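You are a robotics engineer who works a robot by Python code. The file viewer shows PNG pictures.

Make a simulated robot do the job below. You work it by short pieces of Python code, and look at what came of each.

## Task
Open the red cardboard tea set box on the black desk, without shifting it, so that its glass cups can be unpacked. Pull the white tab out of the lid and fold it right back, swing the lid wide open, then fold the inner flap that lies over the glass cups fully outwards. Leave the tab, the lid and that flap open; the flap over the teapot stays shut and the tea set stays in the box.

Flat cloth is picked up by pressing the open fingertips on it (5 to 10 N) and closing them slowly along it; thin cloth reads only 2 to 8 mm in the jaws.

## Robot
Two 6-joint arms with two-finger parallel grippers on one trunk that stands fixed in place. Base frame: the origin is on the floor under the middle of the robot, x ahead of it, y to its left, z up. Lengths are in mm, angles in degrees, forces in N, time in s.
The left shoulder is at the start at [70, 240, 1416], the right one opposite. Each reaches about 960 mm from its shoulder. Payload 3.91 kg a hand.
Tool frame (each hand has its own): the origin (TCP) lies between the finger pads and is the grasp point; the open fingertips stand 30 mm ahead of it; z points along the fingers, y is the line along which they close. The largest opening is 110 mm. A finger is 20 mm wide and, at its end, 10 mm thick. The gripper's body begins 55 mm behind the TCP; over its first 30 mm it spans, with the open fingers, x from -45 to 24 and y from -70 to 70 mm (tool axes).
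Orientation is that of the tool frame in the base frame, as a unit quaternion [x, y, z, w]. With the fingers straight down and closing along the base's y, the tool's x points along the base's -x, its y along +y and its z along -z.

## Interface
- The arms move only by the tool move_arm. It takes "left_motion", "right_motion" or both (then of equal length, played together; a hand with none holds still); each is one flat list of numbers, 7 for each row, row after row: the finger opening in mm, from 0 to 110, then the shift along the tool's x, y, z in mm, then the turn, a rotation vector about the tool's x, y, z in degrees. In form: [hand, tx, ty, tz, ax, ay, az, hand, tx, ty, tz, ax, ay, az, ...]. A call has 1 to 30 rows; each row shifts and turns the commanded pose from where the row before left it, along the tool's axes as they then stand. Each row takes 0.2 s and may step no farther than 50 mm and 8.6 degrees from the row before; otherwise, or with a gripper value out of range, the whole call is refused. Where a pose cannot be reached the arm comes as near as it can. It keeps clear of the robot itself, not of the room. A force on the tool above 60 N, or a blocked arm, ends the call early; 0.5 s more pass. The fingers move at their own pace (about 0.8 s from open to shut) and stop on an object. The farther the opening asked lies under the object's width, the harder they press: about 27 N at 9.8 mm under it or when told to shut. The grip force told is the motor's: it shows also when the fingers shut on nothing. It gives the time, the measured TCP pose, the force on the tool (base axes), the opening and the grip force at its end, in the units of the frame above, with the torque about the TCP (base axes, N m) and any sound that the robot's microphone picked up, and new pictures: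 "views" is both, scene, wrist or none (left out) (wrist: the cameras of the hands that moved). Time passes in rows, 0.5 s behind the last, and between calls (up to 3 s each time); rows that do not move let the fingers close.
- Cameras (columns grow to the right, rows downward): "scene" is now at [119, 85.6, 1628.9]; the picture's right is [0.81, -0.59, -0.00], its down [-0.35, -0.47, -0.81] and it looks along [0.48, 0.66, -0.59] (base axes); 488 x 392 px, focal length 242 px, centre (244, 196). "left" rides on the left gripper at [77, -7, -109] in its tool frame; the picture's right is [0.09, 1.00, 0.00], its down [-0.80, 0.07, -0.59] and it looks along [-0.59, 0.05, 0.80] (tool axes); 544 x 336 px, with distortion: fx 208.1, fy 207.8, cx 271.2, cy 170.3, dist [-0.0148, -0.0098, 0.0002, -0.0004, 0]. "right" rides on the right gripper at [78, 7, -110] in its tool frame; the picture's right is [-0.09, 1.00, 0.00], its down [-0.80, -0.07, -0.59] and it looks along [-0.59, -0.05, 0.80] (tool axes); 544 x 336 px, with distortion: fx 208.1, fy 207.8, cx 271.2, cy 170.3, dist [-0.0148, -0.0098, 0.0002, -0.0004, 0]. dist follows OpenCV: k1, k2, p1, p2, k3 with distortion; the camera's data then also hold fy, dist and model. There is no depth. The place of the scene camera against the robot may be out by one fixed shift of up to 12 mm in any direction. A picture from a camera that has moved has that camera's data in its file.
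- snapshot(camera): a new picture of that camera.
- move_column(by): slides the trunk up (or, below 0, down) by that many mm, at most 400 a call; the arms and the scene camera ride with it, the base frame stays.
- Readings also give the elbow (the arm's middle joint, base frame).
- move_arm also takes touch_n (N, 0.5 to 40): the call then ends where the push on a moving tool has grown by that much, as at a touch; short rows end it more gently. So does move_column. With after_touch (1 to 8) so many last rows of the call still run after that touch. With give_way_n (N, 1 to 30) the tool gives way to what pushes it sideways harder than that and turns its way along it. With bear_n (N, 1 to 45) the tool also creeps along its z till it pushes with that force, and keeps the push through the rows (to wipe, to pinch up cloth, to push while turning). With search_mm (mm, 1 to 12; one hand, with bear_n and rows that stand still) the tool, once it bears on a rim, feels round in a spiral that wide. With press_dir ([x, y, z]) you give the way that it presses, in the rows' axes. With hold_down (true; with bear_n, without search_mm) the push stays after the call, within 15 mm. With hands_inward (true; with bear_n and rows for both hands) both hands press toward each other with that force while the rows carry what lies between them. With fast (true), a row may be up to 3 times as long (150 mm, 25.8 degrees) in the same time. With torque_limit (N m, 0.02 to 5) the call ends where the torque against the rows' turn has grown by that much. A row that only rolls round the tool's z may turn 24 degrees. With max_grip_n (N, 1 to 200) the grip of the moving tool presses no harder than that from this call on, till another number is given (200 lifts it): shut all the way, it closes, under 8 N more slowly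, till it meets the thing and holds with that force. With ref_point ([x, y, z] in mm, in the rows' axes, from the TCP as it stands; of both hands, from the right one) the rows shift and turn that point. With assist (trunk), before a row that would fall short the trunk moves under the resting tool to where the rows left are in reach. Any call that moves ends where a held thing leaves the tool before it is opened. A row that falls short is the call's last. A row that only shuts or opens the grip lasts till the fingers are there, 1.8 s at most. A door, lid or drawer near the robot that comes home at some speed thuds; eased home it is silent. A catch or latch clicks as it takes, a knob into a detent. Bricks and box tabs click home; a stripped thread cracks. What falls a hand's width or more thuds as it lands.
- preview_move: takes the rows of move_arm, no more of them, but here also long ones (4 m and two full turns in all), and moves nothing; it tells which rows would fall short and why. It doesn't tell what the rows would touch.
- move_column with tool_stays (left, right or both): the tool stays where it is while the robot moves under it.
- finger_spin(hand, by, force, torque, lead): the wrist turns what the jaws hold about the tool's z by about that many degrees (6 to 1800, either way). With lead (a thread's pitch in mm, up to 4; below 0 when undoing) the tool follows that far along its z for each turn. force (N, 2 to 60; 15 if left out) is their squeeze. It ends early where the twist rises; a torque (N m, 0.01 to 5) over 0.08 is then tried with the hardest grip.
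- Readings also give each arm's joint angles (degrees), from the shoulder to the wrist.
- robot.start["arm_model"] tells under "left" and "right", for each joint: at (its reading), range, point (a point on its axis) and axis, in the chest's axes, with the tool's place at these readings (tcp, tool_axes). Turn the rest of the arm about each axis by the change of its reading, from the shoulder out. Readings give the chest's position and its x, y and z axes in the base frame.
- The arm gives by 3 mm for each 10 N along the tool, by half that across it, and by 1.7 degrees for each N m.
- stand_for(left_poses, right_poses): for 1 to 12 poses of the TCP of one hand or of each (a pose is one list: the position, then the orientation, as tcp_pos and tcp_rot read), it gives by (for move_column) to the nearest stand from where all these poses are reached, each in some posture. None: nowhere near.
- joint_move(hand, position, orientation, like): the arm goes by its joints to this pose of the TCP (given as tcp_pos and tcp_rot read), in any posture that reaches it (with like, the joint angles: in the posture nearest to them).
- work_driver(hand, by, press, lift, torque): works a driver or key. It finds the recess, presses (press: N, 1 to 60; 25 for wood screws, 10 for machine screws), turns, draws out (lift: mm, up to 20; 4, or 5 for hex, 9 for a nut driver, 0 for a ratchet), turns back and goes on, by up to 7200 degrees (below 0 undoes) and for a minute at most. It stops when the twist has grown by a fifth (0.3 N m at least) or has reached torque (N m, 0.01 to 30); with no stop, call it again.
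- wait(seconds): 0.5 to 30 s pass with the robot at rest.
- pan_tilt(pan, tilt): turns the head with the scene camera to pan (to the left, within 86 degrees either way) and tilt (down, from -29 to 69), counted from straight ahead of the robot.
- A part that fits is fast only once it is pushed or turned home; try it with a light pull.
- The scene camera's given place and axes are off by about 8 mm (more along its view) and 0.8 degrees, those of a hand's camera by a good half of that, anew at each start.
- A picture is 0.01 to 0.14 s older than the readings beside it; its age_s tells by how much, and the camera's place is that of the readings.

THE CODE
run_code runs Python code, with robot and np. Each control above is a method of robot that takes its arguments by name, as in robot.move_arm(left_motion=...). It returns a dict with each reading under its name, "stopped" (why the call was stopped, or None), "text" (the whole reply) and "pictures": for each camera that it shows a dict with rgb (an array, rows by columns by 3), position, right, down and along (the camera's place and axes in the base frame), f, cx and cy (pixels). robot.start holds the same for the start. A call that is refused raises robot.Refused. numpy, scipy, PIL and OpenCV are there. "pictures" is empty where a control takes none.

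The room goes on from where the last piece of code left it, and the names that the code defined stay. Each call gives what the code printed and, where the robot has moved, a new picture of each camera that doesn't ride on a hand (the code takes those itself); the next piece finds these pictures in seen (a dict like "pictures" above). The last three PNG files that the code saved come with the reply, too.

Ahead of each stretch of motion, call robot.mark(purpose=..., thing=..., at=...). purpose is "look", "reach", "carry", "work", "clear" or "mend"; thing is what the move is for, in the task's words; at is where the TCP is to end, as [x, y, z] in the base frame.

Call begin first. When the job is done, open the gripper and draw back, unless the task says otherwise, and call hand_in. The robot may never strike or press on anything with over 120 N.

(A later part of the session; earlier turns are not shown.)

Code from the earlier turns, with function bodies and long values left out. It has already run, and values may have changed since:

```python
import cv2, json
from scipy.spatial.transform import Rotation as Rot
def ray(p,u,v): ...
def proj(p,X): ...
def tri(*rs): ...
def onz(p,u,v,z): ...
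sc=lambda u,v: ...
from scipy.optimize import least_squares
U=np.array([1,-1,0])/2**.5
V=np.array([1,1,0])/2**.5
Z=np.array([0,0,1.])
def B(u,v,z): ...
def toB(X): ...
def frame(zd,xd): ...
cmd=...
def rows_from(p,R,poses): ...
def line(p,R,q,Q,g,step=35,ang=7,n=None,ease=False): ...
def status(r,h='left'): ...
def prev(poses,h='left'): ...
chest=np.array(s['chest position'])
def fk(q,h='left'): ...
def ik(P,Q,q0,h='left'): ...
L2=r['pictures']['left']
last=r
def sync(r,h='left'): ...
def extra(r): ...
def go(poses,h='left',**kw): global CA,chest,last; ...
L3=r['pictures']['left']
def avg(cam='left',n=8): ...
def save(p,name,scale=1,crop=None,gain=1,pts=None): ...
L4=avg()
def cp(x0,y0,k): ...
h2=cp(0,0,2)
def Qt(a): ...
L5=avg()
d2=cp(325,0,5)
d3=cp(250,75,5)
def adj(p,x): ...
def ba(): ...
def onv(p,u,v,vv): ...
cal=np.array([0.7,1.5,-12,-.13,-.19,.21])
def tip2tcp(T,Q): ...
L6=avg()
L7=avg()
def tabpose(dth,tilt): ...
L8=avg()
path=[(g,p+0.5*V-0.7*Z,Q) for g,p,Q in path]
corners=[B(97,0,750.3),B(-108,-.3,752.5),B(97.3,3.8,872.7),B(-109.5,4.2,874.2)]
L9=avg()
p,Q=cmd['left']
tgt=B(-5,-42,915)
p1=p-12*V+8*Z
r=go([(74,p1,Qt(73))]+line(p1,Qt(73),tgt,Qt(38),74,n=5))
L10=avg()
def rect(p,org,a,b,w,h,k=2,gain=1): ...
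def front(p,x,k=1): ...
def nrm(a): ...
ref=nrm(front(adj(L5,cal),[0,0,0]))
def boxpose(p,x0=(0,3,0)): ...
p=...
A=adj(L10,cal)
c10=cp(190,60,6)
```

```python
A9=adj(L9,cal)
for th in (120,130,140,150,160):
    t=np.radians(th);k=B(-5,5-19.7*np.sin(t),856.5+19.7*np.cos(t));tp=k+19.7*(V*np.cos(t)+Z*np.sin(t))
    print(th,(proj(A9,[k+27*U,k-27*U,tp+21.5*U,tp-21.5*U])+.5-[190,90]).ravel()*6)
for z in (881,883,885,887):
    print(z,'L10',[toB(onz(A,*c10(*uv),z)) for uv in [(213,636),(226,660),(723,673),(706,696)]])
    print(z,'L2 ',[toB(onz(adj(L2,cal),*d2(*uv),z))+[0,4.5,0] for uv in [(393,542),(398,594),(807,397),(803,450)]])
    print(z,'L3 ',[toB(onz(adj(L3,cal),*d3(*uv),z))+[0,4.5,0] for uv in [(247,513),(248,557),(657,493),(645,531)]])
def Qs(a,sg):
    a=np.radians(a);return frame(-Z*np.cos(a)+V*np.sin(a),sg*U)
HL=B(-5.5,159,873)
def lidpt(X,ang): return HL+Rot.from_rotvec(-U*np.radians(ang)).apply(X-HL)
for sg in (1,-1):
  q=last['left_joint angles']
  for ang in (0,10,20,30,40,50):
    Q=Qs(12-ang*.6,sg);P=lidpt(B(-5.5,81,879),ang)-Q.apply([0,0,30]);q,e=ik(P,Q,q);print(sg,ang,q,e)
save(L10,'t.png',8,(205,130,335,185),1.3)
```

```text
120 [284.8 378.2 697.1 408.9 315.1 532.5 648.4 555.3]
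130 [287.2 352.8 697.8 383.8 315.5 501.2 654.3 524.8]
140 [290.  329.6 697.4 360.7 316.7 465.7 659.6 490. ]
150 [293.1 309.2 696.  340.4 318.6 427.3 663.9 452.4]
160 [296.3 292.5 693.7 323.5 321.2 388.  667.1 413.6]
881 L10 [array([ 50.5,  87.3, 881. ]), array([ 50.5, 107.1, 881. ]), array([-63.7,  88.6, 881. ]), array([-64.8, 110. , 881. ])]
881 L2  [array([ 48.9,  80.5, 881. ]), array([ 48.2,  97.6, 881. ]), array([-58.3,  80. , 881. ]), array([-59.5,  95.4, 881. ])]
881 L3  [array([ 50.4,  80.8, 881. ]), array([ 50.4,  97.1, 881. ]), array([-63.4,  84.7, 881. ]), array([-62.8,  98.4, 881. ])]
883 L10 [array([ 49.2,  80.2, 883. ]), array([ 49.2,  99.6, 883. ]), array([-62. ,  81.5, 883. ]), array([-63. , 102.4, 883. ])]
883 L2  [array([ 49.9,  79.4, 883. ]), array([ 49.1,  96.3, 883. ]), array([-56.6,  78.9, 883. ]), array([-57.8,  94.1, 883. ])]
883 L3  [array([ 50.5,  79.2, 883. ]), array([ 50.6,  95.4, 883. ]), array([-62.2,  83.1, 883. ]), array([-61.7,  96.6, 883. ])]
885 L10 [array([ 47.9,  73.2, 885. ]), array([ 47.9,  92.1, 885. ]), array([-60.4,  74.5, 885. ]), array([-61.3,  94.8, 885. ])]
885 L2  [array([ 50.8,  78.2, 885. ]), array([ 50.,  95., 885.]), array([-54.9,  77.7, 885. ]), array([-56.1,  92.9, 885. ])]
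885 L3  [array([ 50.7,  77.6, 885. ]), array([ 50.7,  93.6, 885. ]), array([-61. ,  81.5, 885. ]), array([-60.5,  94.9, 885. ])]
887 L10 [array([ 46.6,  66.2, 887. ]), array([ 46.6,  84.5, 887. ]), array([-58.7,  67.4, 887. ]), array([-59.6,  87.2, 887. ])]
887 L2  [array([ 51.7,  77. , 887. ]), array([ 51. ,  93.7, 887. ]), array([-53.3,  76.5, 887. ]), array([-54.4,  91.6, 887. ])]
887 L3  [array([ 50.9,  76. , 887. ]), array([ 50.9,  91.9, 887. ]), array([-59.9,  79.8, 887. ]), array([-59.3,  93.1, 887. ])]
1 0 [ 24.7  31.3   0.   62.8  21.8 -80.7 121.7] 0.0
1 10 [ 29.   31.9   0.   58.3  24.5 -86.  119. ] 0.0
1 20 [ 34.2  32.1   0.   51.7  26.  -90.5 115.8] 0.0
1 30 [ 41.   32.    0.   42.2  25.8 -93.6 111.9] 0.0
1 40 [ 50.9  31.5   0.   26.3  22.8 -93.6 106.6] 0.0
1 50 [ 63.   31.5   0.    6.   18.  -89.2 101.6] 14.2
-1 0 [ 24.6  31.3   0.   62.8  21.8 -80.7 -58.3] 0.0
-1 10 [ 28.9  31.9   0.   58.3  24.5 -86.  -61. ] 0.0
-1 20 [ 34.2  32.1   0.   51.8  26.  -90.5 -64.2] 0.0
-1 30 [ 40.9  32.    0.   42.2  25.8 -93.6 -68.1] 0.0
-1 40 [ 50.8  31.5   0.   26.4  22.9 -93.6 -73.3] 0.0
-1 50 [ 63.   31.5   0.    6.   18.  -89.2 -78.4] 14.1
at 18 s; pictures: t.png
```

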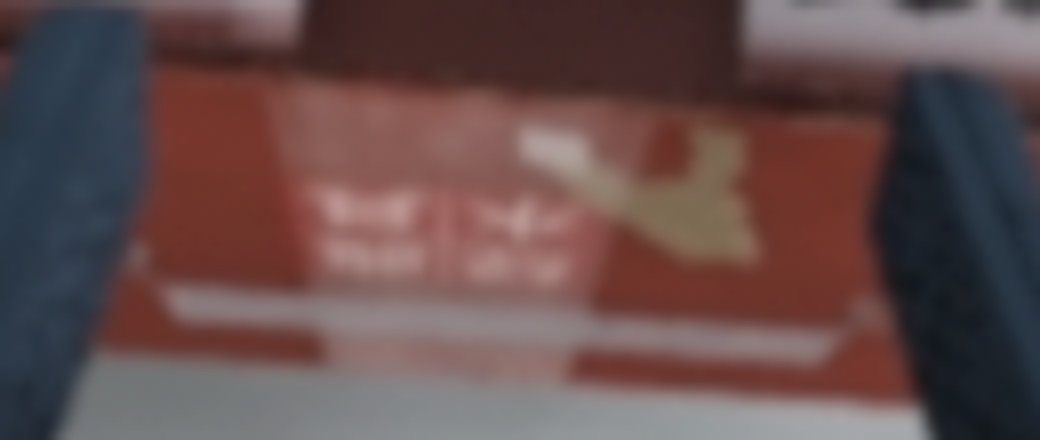

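```python
chest0=chest.copy()
for dz in (0,-80,-160):
  chest=chest0+[0,0,dz]
  for lean in (0,20):
    q=last['left_joint angles']
    for ang in (0,20,25,30,35):
        Q=Rot.from_rotvec(-U*np.radians(ang))*Rot.from_rotvec(-V*np.radians(lean))*Qs(9,1);P=lidpt(B(-5.5-lean,87.5,878),ang)-Q.apply([0,0,30]);q,e=ik(P,Q,q);print(dz,lean,ang,q,e)
chest=chest0
```

```text
0 0 0 [ 27.8  31.2   0.   58.   22.8 -81.8 119.4] 0.0
0 0 20 [ 47.5  30.9   0.   28.5  23.9 -91.4 107.5] 0.0
0 0 25 [ 60.3  30.6   0.    6.   18.8 -85.8 101.9] 3.5
0 0 30 [ 60.8  31.    0.    6.   19.6 -89.6 101.6] 20.2
0 0 35 [ 61.2  31.4   0.    6.   20.4 -93.1 101.4] 37.4
0 20 0 [ 19.2  39.7   0.   60.3  51.6 -69.  114.9] 0.0
0 20 20 [ 37.8  38.3   0.   36.   51.3 -87.  107.5] 0.0
0 20 25 [ 46.3  37.5   0.   22.8  47.6 -88.9 103. ] 0.0
0 20 30 [ 56.8  37.1   0.    6.   42.  -87.4  97.9] 8.9
0 20 35 [ 57.3  37.3   0.    6.   42.1 -90.9  99.7] 25.4
-80 0 0 [ 28.4  34.8   0.   68.3  25.7 -92.5 122.1] 0.0
-80 0 20 [  45.1   33.7    0.    44.3   27.2 -104.5  112.2] 0.0
-80 0 25 [  51.3   33.2    0.    34.    25.  -105.3  108.7] 0.0
-80 0 30 [  62.    32.4    0.    15.2   19.5 -101.8  103.6] 0.0
-80 0 35 [  67.4   32.5    0.     6.    17.4 -100.9  101.7] 15.5
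-80 20 0 [ 18.5  45.    0.   70.9  54.5 -76.5 122.2] 0.0
-80 20 20 [ 35.7  42.3   0.   49.9  55.3 -96.  116.2] 0.0
-80 20 25 [ 41.4  41.2   0.   41.7  53.  -99.7 113.7] 0.0
-80 20 30 [  48.7   40.1    0.    30.5   49.  -102.1  110. ] 0.0
-80 20 35 [ 63.9  38.9   0.    6.   38.5 -98.5 101.5] 2.1
-160 0 0 [  31.6   37.8    0.    75.1   28.3 -102.1  123.9] 0.0
-160 0 20 [  47.3   35.9    0.    52.5   28.9 -114.5  114.9] 0.0
-160 0 25 [  53.2   35.     0.    42.4   26.3 -115.   111.3] 5.0
-160 0 30 [  60.3   34.2    0.    30.2   22.4 -115.   107.5] 4.1
-160 0 35 [  72.6   33.4    0.     8.5   14.9 -109.4  102.4] 0.0
-160 20 0 [ 20.5  50.1   0.   78.   58.  -83.5 127.8] 0.0
-160 20 20 [  37.7   45.6    0.    57.9   58.2 -103.7  122.4] 0.0
-160 20 25 [  42.8   44.3    0.    50.7   56.2 -107.8  120.5] 0.0
-160 20 30 [  48.6   43.     0.    42.1   53.  -111.1  117.8] 0.0
-160 20 35 [  56.    41.6    0.    30.5   47.7 -113.   113.9] 0.0
at 18 s; pictures: none, as the robot has not moved
```

```python
Qh=Rot.from_rotvec(-V*np.radians(6))*Qs(7,1)
Th=B(-10,87.5,877.5)
tgt=Th-Qh.apply([0,0,30+22])
path=line(*cmd['left'],tgt,Qh,34,n=14)
path=[(g,p+Z*14*np.sin(np.pi*(i+1)/14),Q) for i,(g,p,Q) in enumerate(path)]
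prev(path)
robot.mark(purpose='reach',thing='lid',at=tgt.tolist())
r=go(path,max_grip_n=12)
r=robot.move_column(by=-110,tool_stays='left');status(r);extra(r);last=r
L11=avg();save(adj(L11,cal),'l11.png',2,pts=[B(50,79.5,883.5),B(50,95.5,883.5),B(-61,79.5,883.5),B(-61,95.5,883.5),B(97.3,8.3,873),B(-109.5,8.7,874.2),B(96,159.5,873)])
save(L11,'l11z.png',6,(200,30,350,200),1.2)
```

```text
every row is in reach
stop None | t 21.4 tcpB [-15.6  82.3 927.4] err [-0.2  1.1 -1.4] aerr 0.2 F(uvz) [0.6 0.5 0.1] w 34.4 gf 0.0 j [25.0, 35.6, 0.0, 62.7, 33.6, -82.9, 119.7] {}
stop None | t 23.7 tcpB [-15.1  82.4 927.2] err [ 0.3  1.3 -1.6] aerr 0.1 F(uvz) [ 0.3 -1.   0.4] w 34.4 gf 0.0 j [27.3, 41.0, 0.0, 74.5, 38.0, -95.7, 125.0] {}
at 24 s; pictures: scene, l11.png, l11z.png
```

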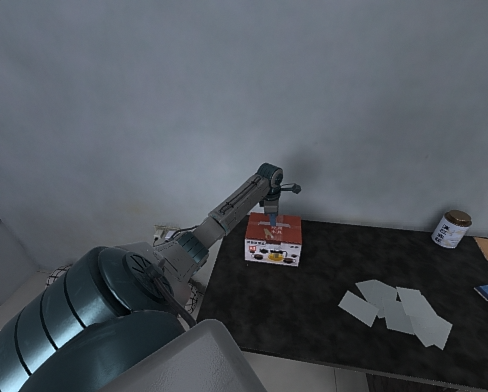

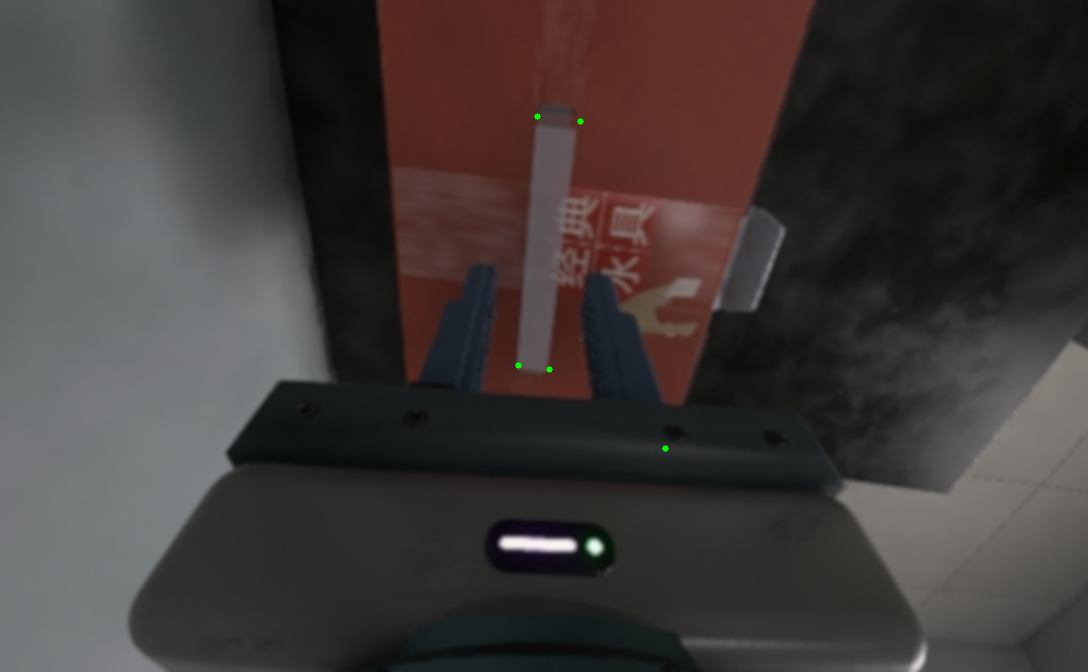

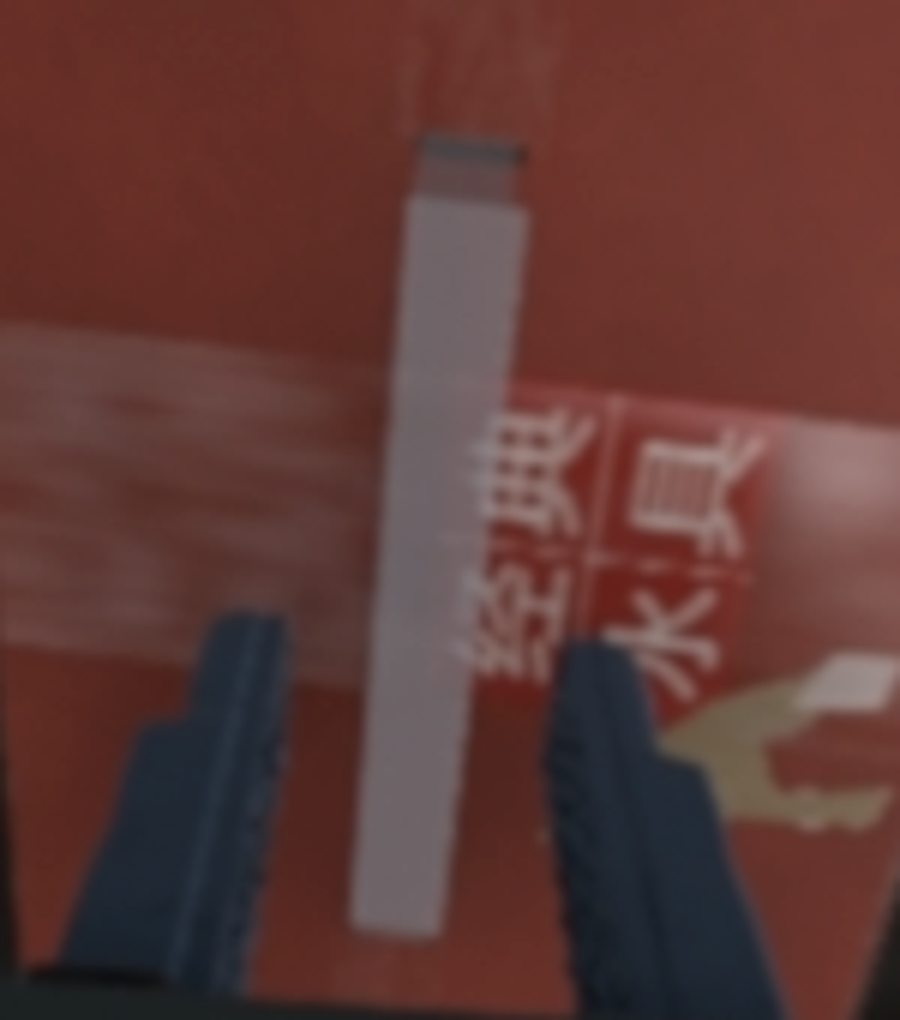

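```python
tgt=B(-10,87.8-1.2,878+1.5)-Qh.apply([0,0,30])
p,Q=cmd['left']
path=[(25,p+(tgt-p)*t,Qh) for t in (.25,.5,.7,.82,.92,1)]
robot.mark(purpose='reach',thing='lid',at=tgt.tolist())
r=go(path,touch_n=2.5)
L12=avg();save(L12,'a.png',6,(200,100,350,200),1.4)
if not r['stopped']:
    r=go([(0,*cmd['left'])],max_grip_n=14)
    L13=avg();save(L13,'b.png',6,(200,100,350,200),1.4)
```

```text
stop None | t 25.3 tcpB [-11.1  83.8 907.8] err [ 2.   0.8 -1.3] aerr 0.3 F(uvz) [-0.6  0.4  0.6] w 26.6 gf 0.0 j [27.0, 39.7, 0.0, 72.3, 36.9, -93.7, 123.9] {}
stop None | t 26.9 tcpB [-10.7  84.1 907.5] err [ 2.4  1.1 -1.6] aerr 0.4 F(uvz) [-2.   1.3 -0.2] w 13.9 gf 13.8 j [26.9, 39.7, 0.0, 72.4, 36.9, -93.5, 123.8] {}
at 27 s; pictures: scene, a.png, b.png
```

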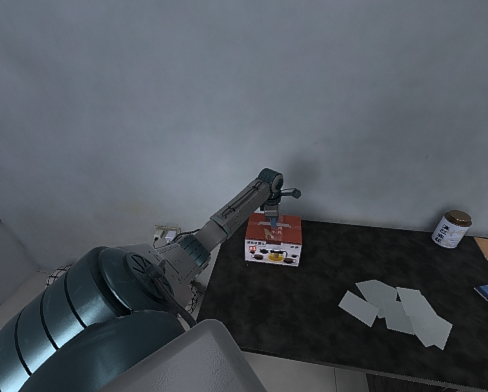

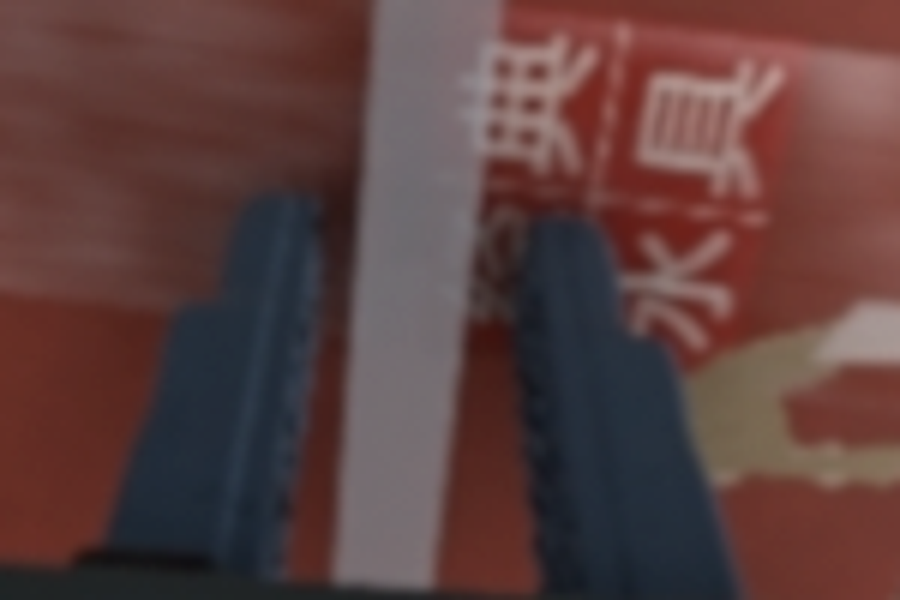

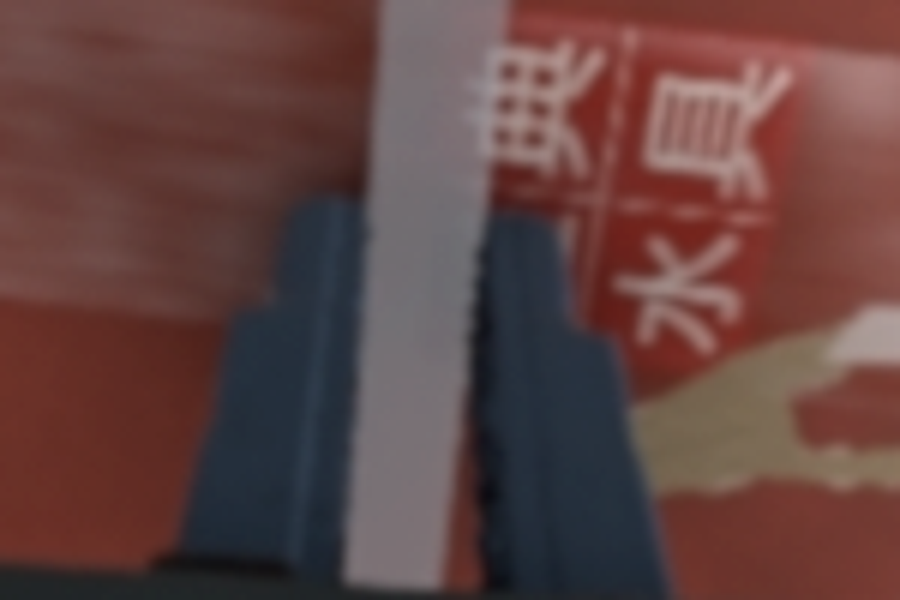

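```python
A=adj(L11,cal)
print([toB(onz(A,*h2(*uv),874)) for uv in [(378,5),(404,370),(812,5),(690,395)]])
S13=avg('scene',4)
vb=np.mean([toB(onz(A,*h2(*uv),874))[1] for uv in [(378,5),(404,370)]]);print(vb)
HL=B(-5.5,(vb+159.5)/2-1,872.5)
pg,Qg=cmd['left']
def lidpose(a): R=Rot.from_rotvec(-U*np.radians(a));return (0,HL+R.apply(pg-HL),R*Qg)
path=[lidpose(a) for a in (1,2.5,4,6,8)]
robot.mark(purpose='work',thing='lid',at=path[-1][1].tolist())
r=go(path,touch_n=7)
S14=avg('scene',4);L14=avg()
save(S13,'a.png',10,(230,190,320,280),1.2);save(S14,'b.png',10,(230,190,320,280),1.2);save(L14,'c.png',2)
```

```text
[array([ 80.5, 158. , 874. ]), array([-81.4, 160.2, 874. ]), array([ 92.7,   7.9, 874. ]), array([-70.6,   5.5, 874. ])]
159.1322006883637
stop None | t 28.4 tcpB [-11.6  88.5 918.1] err [ 1.5 -0.2 -1.1] aerr 0.5 F(uvz) [-0.8 -1.3 -1.4] w 14.4 gf 13.9 j [33.2, 39.0, 0.0, 64.4, 38.5, -100.2, 120.4] {}
at 28 s; pictures: scene, a.png, b.png, c.png
```

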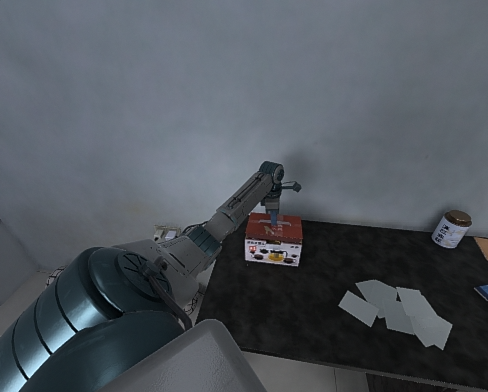

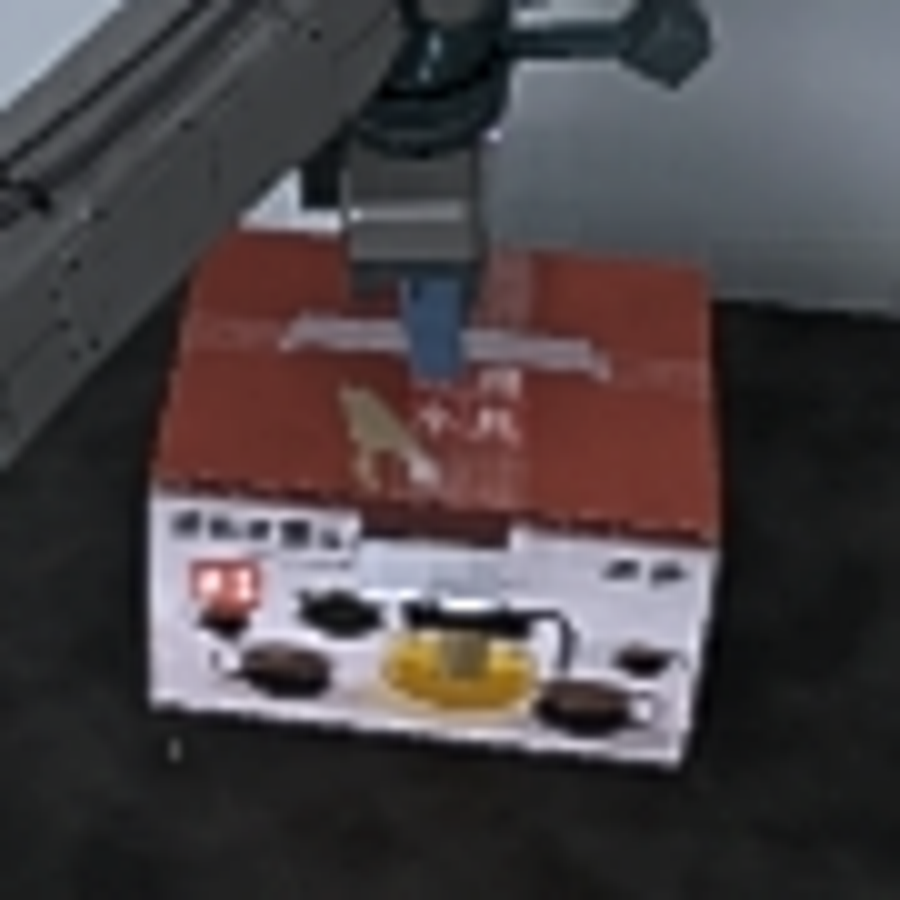

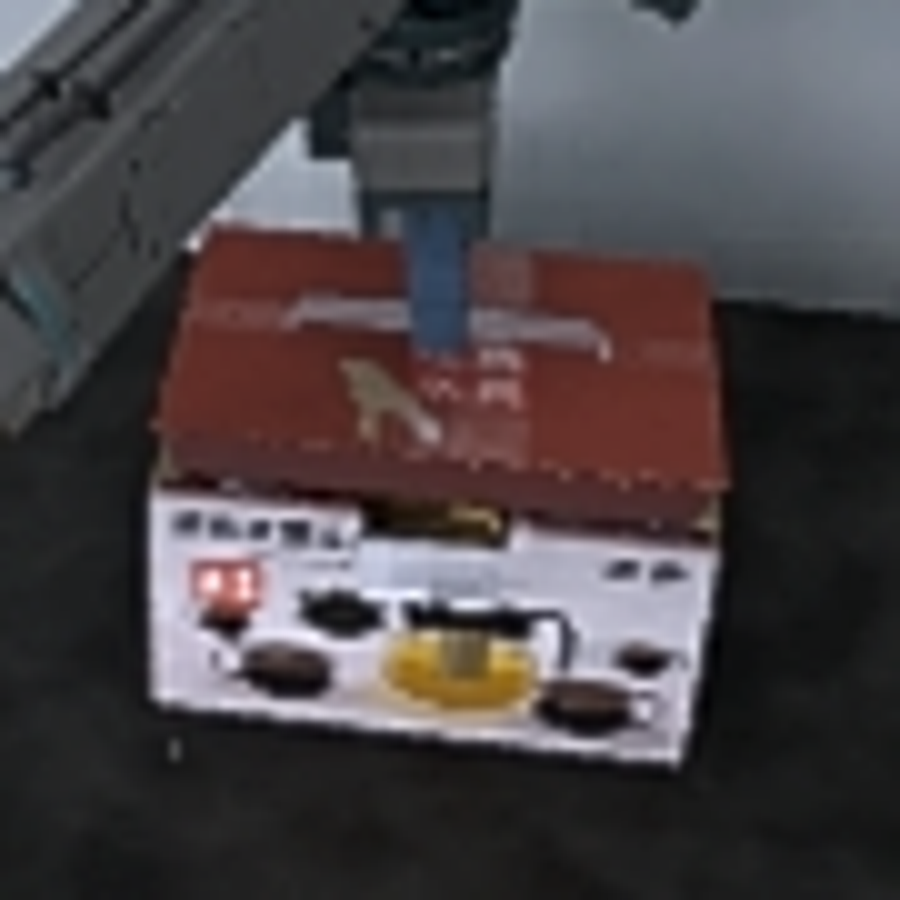

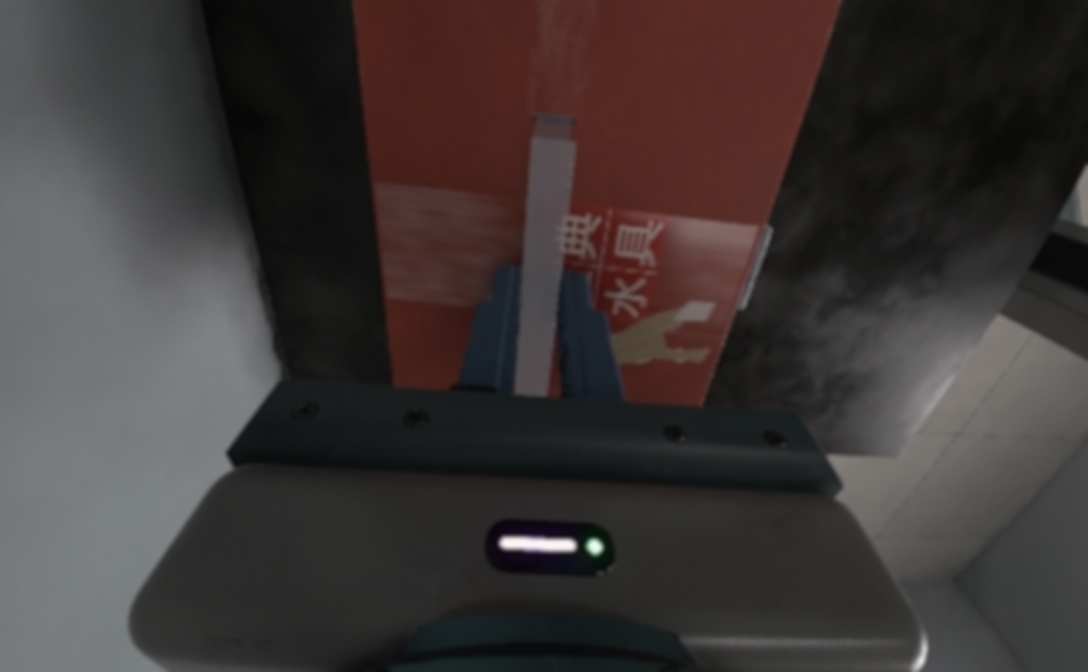

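```python
print([toB(onz(A,*h2(*uv),751)) for uv in [(273,5),(328,370)]])
path=[lidpose(a) for a in (11,14.5,18,21.5,25,28,30)]
q=last['left_joint angles']
for g,P,Q in path:
    q,e=ik(P,Q,q);print(q,e,toB(fk(q)[2][5]))
prev(path)
```

```text
[array([ 93.4, 284.9, 751. ]), array([-187.9,  295.2,  751. ])]
[  36.4   38.3    0.    60.    37.8 -102.2  119. ] 0.0 [ -32.8  104.4 1111.3]
[  39.4   37.8    0.    55.6   37.5 -104.5  117.3] 0.0 [ -32.8  119.1 1114.2]
[  42.8   37.3    0.    50.5   36.7 -106.5  115.5] 0.0 [ -32.8  134.  1116.1]
[  46.5   36.8    0.    44.7   35.4 -108.1  113.4] 0.0 [ -32.8  148.9 1117.2]
[  50.8   36.2    0.    37.6   33.4 -109.1  111. ] 0.0 [ -32.8  163.8 1117.3]
[  55.4   35.7    0.    29.9   30.9 -109.1  108.5] 0.0 [ -32.8  176.6 1116.7]
[  59.5   35.3    0.    22.9   28.4 -108.2  106.3] 0.0 [ -32.8  185.1 1115.9]
every row is in reach
at 28 s; pictures: scene
```

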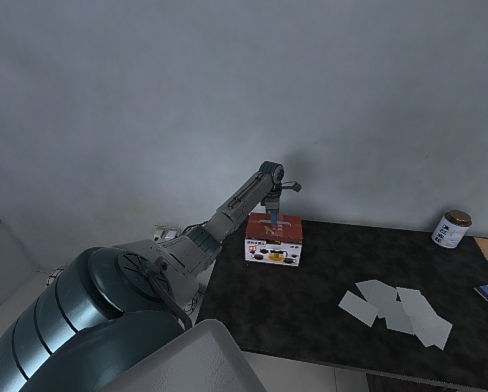

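```python
path=[lidpose(a) for a in (11,14.5,18,21.5,24.5,27,29)]
robot.mark(purpose='work',thing='lid',at=path[-1][1].tolist())
r=go(path,touch_n=5)
S15=avg('scene',4);L15=avg()
save(S15,'b.png',10,(230,190,320,280),1.3);save(L15,'c.png',2)
```

```text
stop None | t 30.4 tcpB [-12.7 112.1 938.8] err [ 0.4  2.  -2.3] aerr 0.3 F(uvz) [-0.6 -2.8 -0.6] w 14.4 gf 14.3 j [56.0, 35.9, 0.0, 28.6, 31.2, -109.5, 107.8] {}
at 30 s; pictures: scene, b.png, c.png
```

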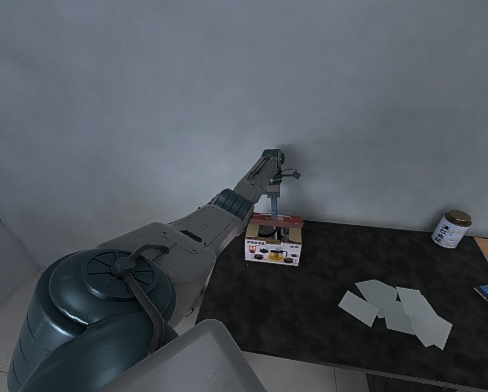

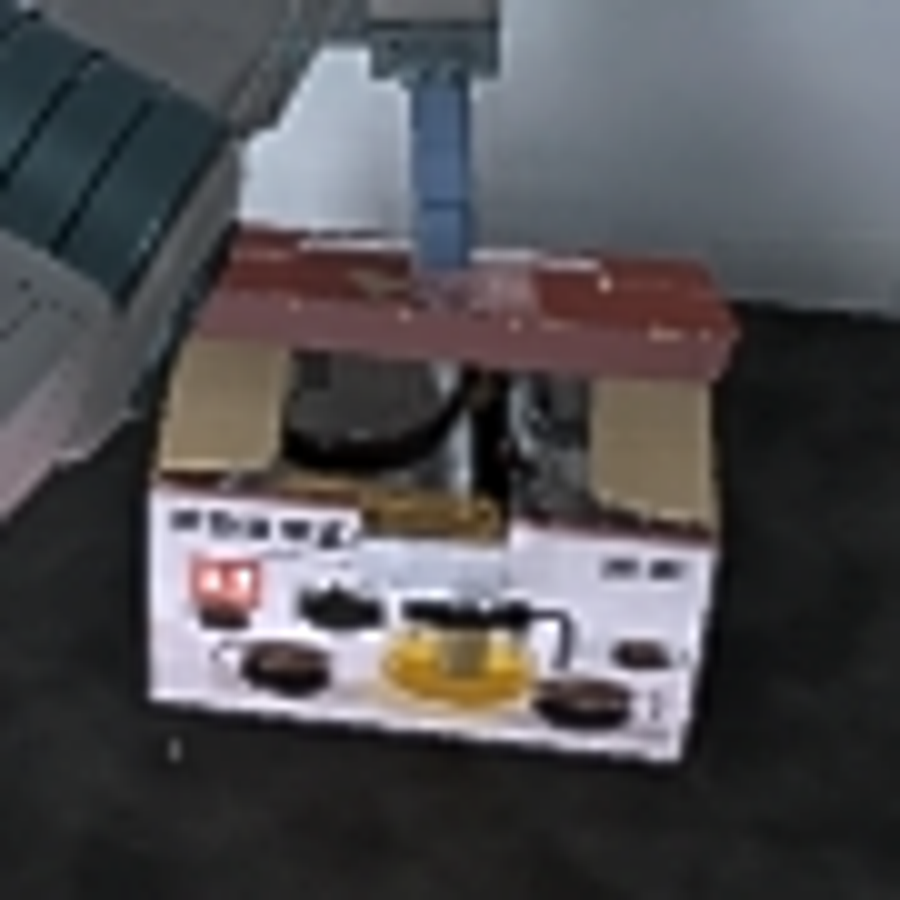

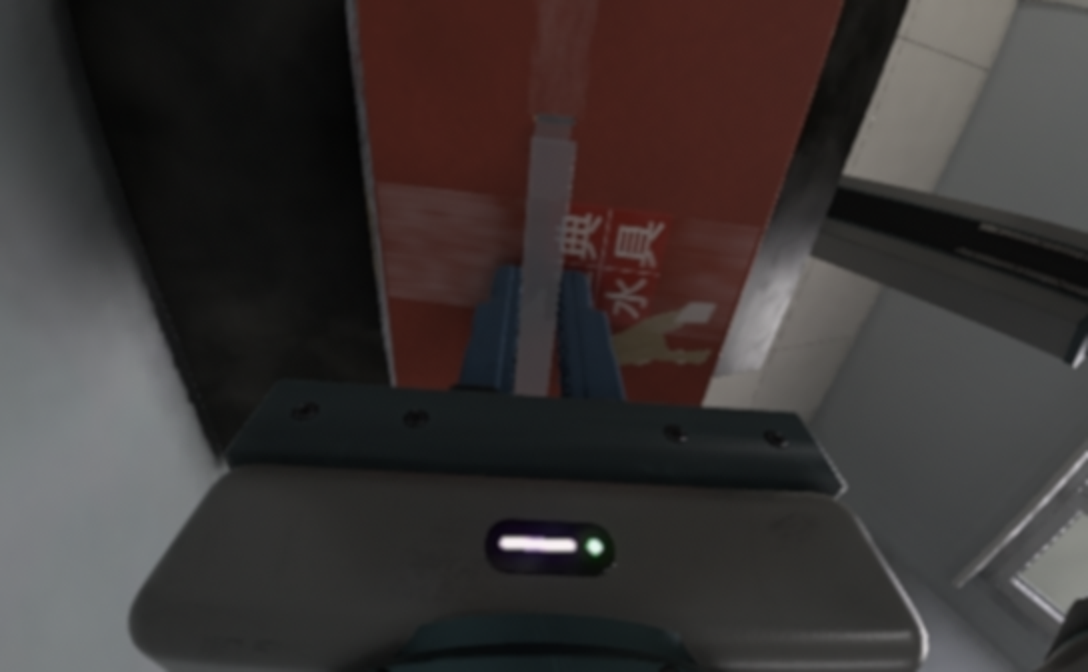

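```python
p,Q=cmd['left']
robot.mark(purpose='mend',thing='tea set box',at=(p-7*V).tolist())
r=go([(0,p-d*V,Q) for d in (2.5,5,7)],touch_n=10)
p,Q=cmd['left']
robot.mark(purpose='clear',thing='lid',at=p.tolist())
r=go([(26,p,Q)])
S16=avg('scene',4);L16=avg()
save(S16,'b.png',10,(230,190,320,280),1.3);save(L16,'c.png',2)
```

```text
stop None | t 31.5 tcpB [-11.  105.4 938.7] err [ 2.2  2.3 -2.4] aerr 0.4 F(uvz) [-0.1  1.4 -0.7] w 14.4 gf 14.4 j [52.9, 36.2, 0.0, 34.1, 33.6, -111.2, 110.1] {}
stop None | t 32.3 tcpB [-13.7 104.5 938.8] err [-0.6  1.4 -2.3] aerr 0.2 F(uvz) [-0.4 -0.4 -0.6] w 26.1 gf 0.0 j [52.8, 36.3, 0.0, 34.1, 33.6, -111.2, 110.0] {}
at 32 s; pictures: scene, b.png, c.png
```

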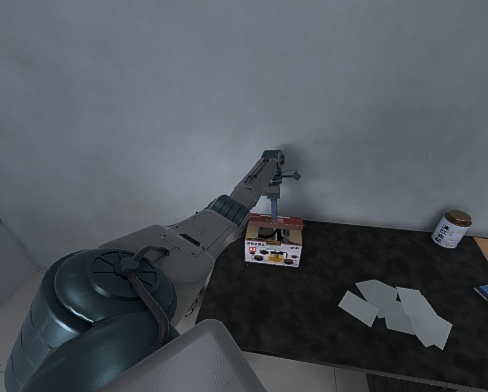

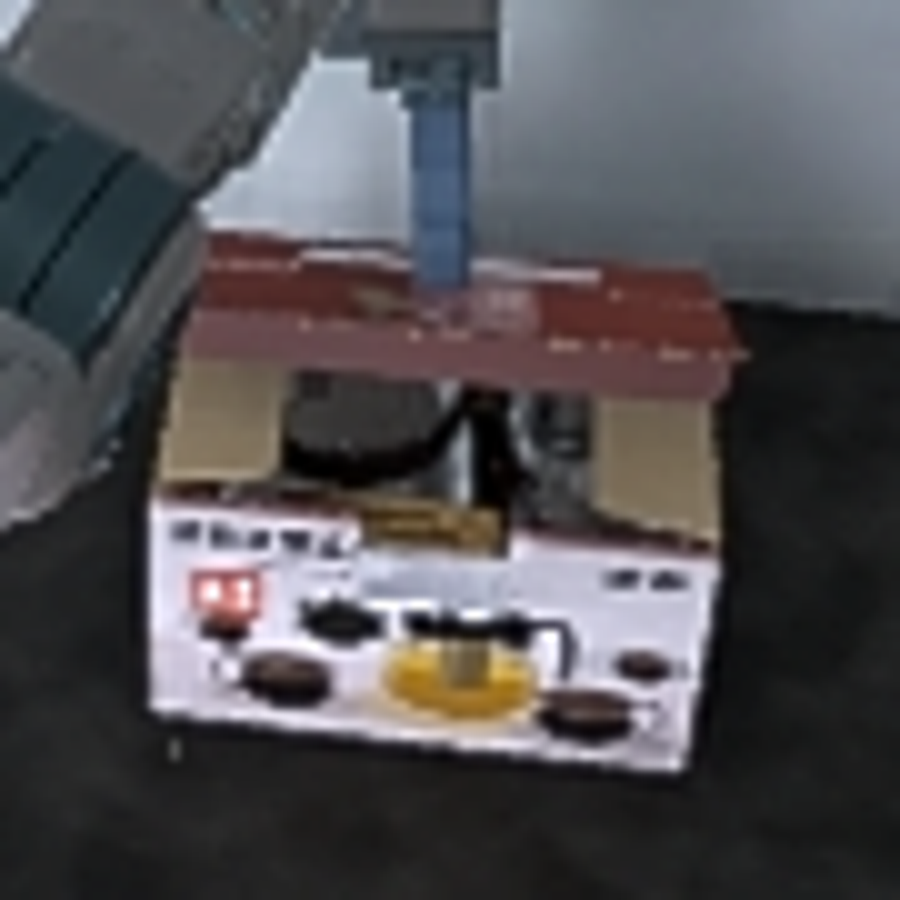

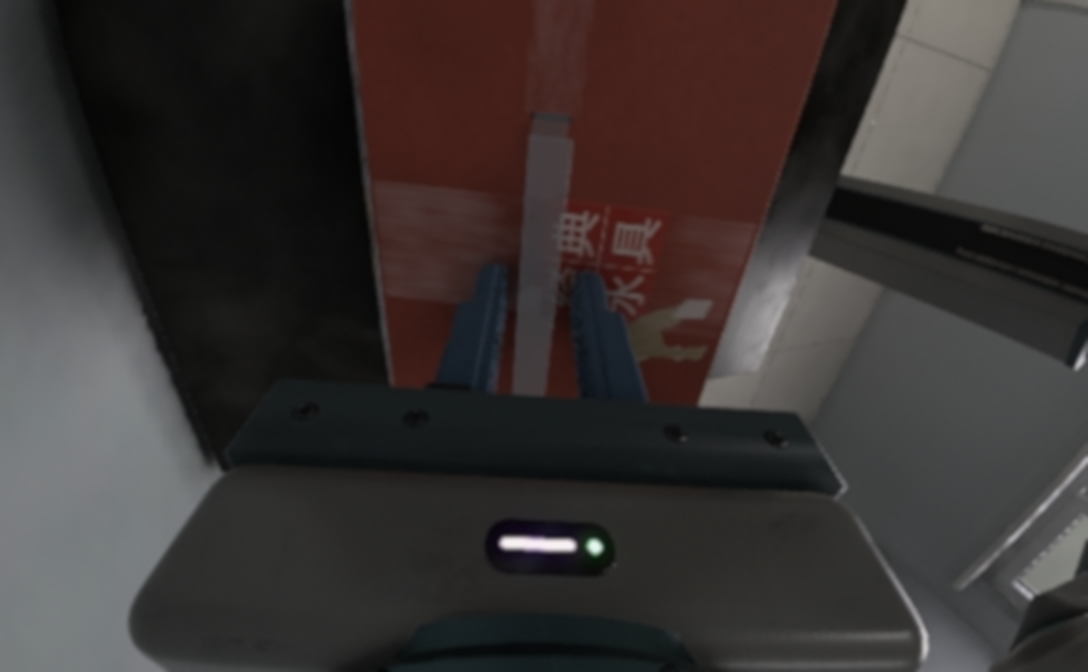

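```python
from scipy.interpolate import PchipInterpolator
def Qgen(tilt,roll=0,lean=0):
    return Rot.from_rotvec(U*np.radians(tilt))*Rot.from_rotvec(-V*np.radians(lean))*Rot.from_rotvec(Z*np.radians(roll))*Qt(0)
def tipB(h='left'): p,Q=cmd[h];return toB(p+Q.apply([0,0,30]))
def spline(wps,step=30,ang=7.5):
    # rows of [u,v,z of the fingertip, tilt, roll, lean, opening]
    W=np.array(wps,float)
    def pose(w): Q=Qgen(*w[3:6]);return (float(np.clip(w[6],0,110)),B(*w[:3])-Q.apply([0,0,30]),Q)
    def cost(a,b): return max(np.linalg.norm(a[1]-b[1])/step,np.degrees((a[2].inv()*b[2]).magnitude())/ang,1e-6)
    ps=[pose(w) for w in W];t=np.r_[0,np.cumsum([cost(a,b) for a,b in zip(ps,ps[1:])])]
    f=PchipInterpolator(t,W);ts=np.linspace(0,t[-1],300);ps=[pose(w) for w in f(ts)]
    c=np.r_[0,np.cumsum([cost(a,b) for a,b in zip(ps,ps[1:])])];n=int(np.ceil(c[-1]))
    return [pose(f(np.interp(c[-1]*i/n,c,ts))) for i in range(1,n+1)]
def here():
    Q=cmd['left'][1];r=least_squares(lambda x:(Qgen(*x).inv()*Q).as_rotvec(),[10,30,0]);return [*tipB(),*r.x]
def show(path):
    q=last['left_joint angles']
    for g,P,Q in path:
        q,e=ik(P,Q,q);print(round(g),'tip',toB(P+Q.apply([0,0,30])),'cam',toB(P+Q.apply([84,-7,-118])),q,e)
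sync(last);w0=here();print(np.array(w0))
p,Q=cmd['left']
w1=np.array(w0)+[0,3,14,3,0,0]
Q1=Qgen(*w1[3:]);first=[(26,B(*w1[:3])-Q1.apply([0,0,30]),Q1)]
path=first+spline([[*w1,26],[-8,80,948,-5,80,5,20],[-6,25,968,25,55,3,6],[-5,-22,945,55,22,1,0],[-5,-22,905,74,0,0,0]])
show(path);prev(path)
```

```text
[-10.5  93.4 911.1 -21.9  90.7   6.2]
26 tip [-10.5  96.4 925.1] cam [  57.   154.5 1070.3] [  52.    36.6    0.    37.7   33.7 -111.1  111.2] 0.0
24 tip [ -9.3  90.5 935.9] cam [  59.9  127.9 1086.9] [  45.6   37.9    0.    50.8   36.9 -111.7  111.9] 0.0
21 tip [ -8.3  83.6 944.9] cam [  62.1   99.7 1099.1] [  40.5   39.1    0.    61.1   38.5 -110.8  111.6] 0.0
19 tip [ -7.7  75.7 950.9] cam [  63.2   70.3 1105.6] [  35.9   40.3    0.    69.9   39.2 -109.   110.9] 0.0
16 tip [ -7.2  66.1 956.2] cam [  63.6   39.3 1108.7] [  31.5   41.5    0.    78.    39.  -106.8  110. ] 0.0
13 tip [ -6.8  55.5 960.9] cam [  63.4    7.7 1108.5] [  27.2   42.6    0.    85.4   38.  -104.4  109.1] 0.0
10 tip [ -6.5  44.5 964.7] cam [  62.5  -23.3 1104.9] [  23.2   43.5    0.    92.1   35.9 -101.8  107.8] 0.0
8 tip [ -6.2  33.9 967.2] cam [  61.   -52.6 1097.6] [ 19.4  44.    0.   98.   32.8 -99.3 106. ] 0.0
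6 tip [ -6.   24.4 968. ] cam [  58.8  -79.2 1086.6] [ 15.8  44.1   0.  102.9  28.7 -96.8 103.6] 0.0
4 tip [ -5.8  14.8 967. ] cam [  55.9 -104.1 1072.2] [ 12.4  43.6   0.  107.2  23.7 -94.4 100.6] 0.0
3 tip [ -5.5   4.6 964.5] cam [  52.2 -127.7 1055. ] [  9.1  42.5   0.  110.8  17.9 -92.1  97. ] 0.0
2 tip [ -5.3  -5.3 960.8] cam [  47.8 -148.7 1035.7] [  5.9  40.7   0.  113.8  11.4 -89.7  92.7] 0.0
1 tip [ -5.2 -13.7 956.2] cam [  42.7 -166.3 1014.7] [  3.   38.3   0.  115.9   4.4 -86.9  87.8] 0.0
0 tip [ -5.  -19.6 950.9] cam [  37.  -179.3  992.6] [  0.3  35.7   0.  117.   -2.9 -83.4  82.8] 0.0
0 tip [ -5.  -22.  945.3] cam [  30.8 -186.7  970. ] [ -1.9  32.9   0.  117.1 -10.1 -79.1  77.9] 0.0
0 tip [ -5.  -22.  938.3] cam [  24.1 -189.6  945.9] [ -3.8  30.2   0.  116.1 -17.3 -74.   73.6] 0.0
0 tip [ -5.  -22.  928.8] cam [  17.  -190.7  919.7] [ -5.6  27.4   0.  114.4 -24.9 -68.5  70.2] 0.0
0 tip [ -5.  -22.  917.4] cam [   9.6 -189.8  892.5] [ -7.1  24.7   0.  111.9 -33.1 -62.7  68.2] 0.0
0 tip [ -5. -22. 905.] cam [   2.  -187.4  865. ] [ -8.2  22.2   0.  108.7 -42.1 -57.3  67.6] 0.0
every row is in reach
at 32 s; pictures: scene
```

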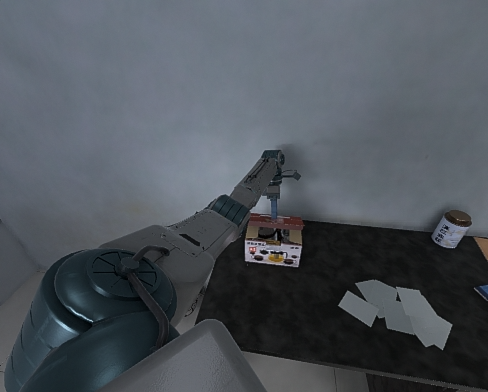

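```python
robot.mark(purpose='reach',thing='lid',at=path[-1][1].tolist())
r=go(path)
L17=avg();print(boxpose(L17,(0,0,0)))
save(adj(L17,cal),'a.png',2,pts=corners);save(L17,'b.png',4,(140,80,400,210),1.5)
```

```text
stop None | t 36.9 tcpB [ -4.5 -53.3 915.2] err [ 0.5 -2.5  1.9] aerr 0.4 F(uvz) [-0.   0.4  0. ] w 0.0 gf 13.4 j [-8.9, 22.5, 0.0, 110.0, -41.5, -57.8, 67.3] {}
(array([-1.3, -1.6, -1.1]), np.float32(1.128))
at 37 s; pictures: scene, a.png, b.png
```

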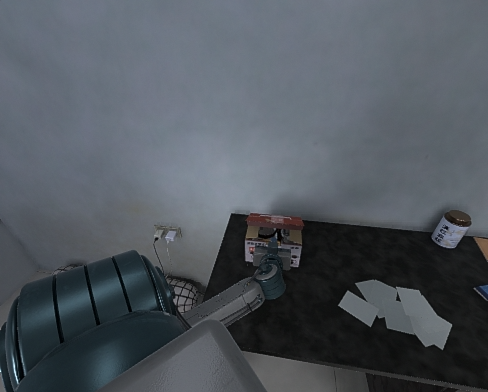

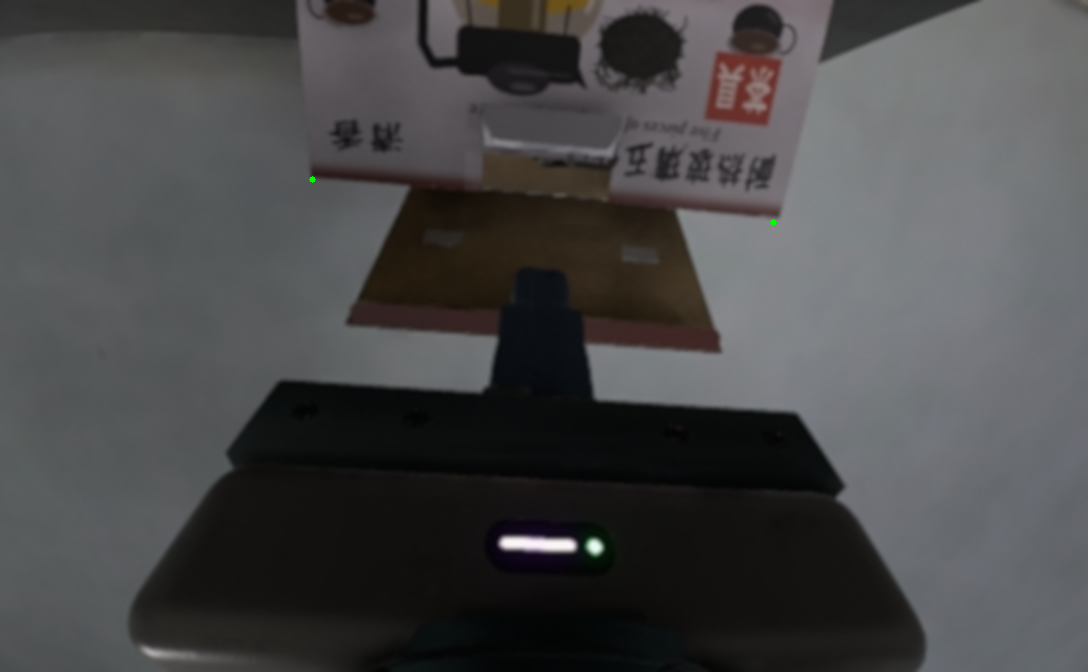

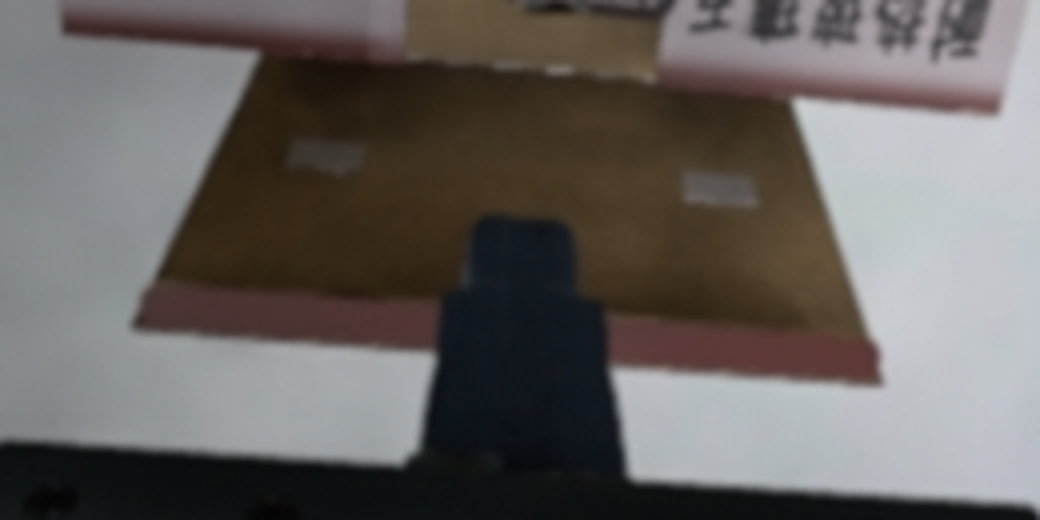

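```python
A=adj(L17,cal);c=cp(140,80,4)
for vv in (15,20,25,30):
    print(vv,[onv(A,*c(*uv),vv) for uv in [(133,327),(883,385),(152,283),(875,340)]])
for vv in (-2,0,2): print(vv,[onv(A,*c(*uv),vv) for uv in [(62,34),(1000,114)]])
def arcw(a,r,tilt):
    # upper corner of the fingertip on the lid's inner face
    a_=np.radians(a);t=np.radians(tilt)
    v=153.5-r*np.cos(a_)-1*np.sin(a_);z=872.5+r*np.sin(a_)-1*np.cos(a_)
    sg=1 if a+tilt<180 else -1
    return [-5,v-sg*8.5*np.cos(t),z-sg*8.5*np.sin(t),tilt,0,0,0]
w=here()
wps=[[*w,0],[-5,30,902,76,0,0,0],arcw(30,108,76),arcw(45,108,74),arcw(60,108,70),arcw(75,108,66),arcw(90,108,62),arcw(105,108,58)]
path=spline(wps,step=14);show(path);prev(path)
```

```text
15 [array([ 92.9,  15. , 941.9]), array([-105.5,   15. ,  943.6]), array([ 87.1,  15. , 929.7]), array([-100.5,   15. ,  931.1])]
20 [array([ 95.1,  20. , 943.7]), array([-108.1,   20. ,  945.4]), array([ 89.2,  20. , 931.2]), array([-102.9,   20. ,  932.6])]
25 [array([ 97.4,  25. , 945.5]), array([-110.7,   25. ,  947.2]), array([ 91.3,  25. , 932.7]), array([-105.4,   25. ,  934.1])]
30 [array([ 99.6,  30. , 947.3]), array([-113.3,   30. ,  949. ]), array([ 93.5,  30. , 934.2]), array([-107.8,   30. ,  935.7])]
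-2 [array([ 95. ,  -2. , 871.5]), array([-108.3,   -2. ,  871.6])]
0 [array([ 96. ,  -0. , 871.5]), array([-109.5,   -0. ,  871.6])]
2 [array([ 97. ,   2. , 871.5]), array([-110.6,    2. ,  871.7])]
0 tip [ -5.   -8.5 903.3] cam [   2.  -173.4  861.2] [ -7.   22.6   0.  106.5 -42.6 -56.   68.6] 0.0
0 tip [ -5.    5.  902.4] cam [   2.  -159.4  858.4] [ -5.8  23.3   0.  104.4 -42.8 -54.9  69.6] 0.0
0 tip [ -5.   18.6 902. ] cam [   2.  -145.4  856.7] [ -4.5  24.1   0.  102.3 -42.7 -53.9  70.3] 0.0
0 tip [ -5.   32.1 902.1] cam [   2.  -131.8  856.4] [ -3.1  24.9   0.  100.4 -42.1 -53.1  70.6] 0.0
0 tip [ -5.   44.5 907.3] cam [   2.  -119.4  861.6] [ -1.8  25.9   0.   99.3 -40.8 -52.9  70.2] 0.0
0 tip [ -5.   55.2 915.5] cam [   2.  -108.7  869.8] [ -0.5  27.    0.   98.8 -39.1 -53.1  69.3] 0.0
0 tip [ -5.   64.  925.4] cam [   2.  -100.2  880.9] [  0.6  28.1   0.   98.9 -36.7 -53.9  67.9] 0.0
0 tip [ -5.   71.1 936.3] cam [  2. -94. 895.] [  1.7  29.5   0.   99.5 -33.2 -55.5  65.7] 0.0
0 tip [ -5.   79.9 945.7] cam [  2.  -86.2 908.5] [  3.2  30.8   0.   99.6 -29.5 -57.   63.5] 0.0
0 tip [ -5.   89.7 953.6] cam [  2.  -77.5 922.1] [  4.9  32.2   0.   99.3 -25.2 -58.6  61.1] 0.0
0 tip [ -5.  100.6 960.3] cam [  2.  -67.6 934.3] [  6.7  33.4   0.   98.5 -21.3 -60.   58.9] 0.0
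0 tip [ -5.  112.1 965.9] cam [  2.  -56.8 945.3] [  8.7  34.5   0.   97.3 -17.8 -61.   56.9] 0.0
0 tip [ -5.  124.4 969.6] cam [  2.  -45.1 954.5] [ 10.8  35.3   0.   95.6 -14.5 -61.8  54.8] 0.0
0 tip [ -5.  137.1 972.1] cam [  2.  -32.8 962.5] [ 13.   35.9   0.   93.5 -11.5 -62.3  52.7] 0.0
0 tip [ -5. 150. 973.] cam [  2.  -20.1 969. ] [ 15.3  36.3   0.   91.1  -8.8 -62.6  50.6] 0.0
0 tip [ -5.  163.1 972.2] cam [  2.   -7.1 973.8] [ 17.5  36.5   0.   88.3  -6.3 -62.7  48.5] 0.0
0 tip [ -5.  176.  969.9] cam [  2.    6.  977.1] [ 19.9  36.6   0.   85.2  -4.1 -62.7  46.4] 0.0
every row is in reach
at 37 s; pictures: scene
```

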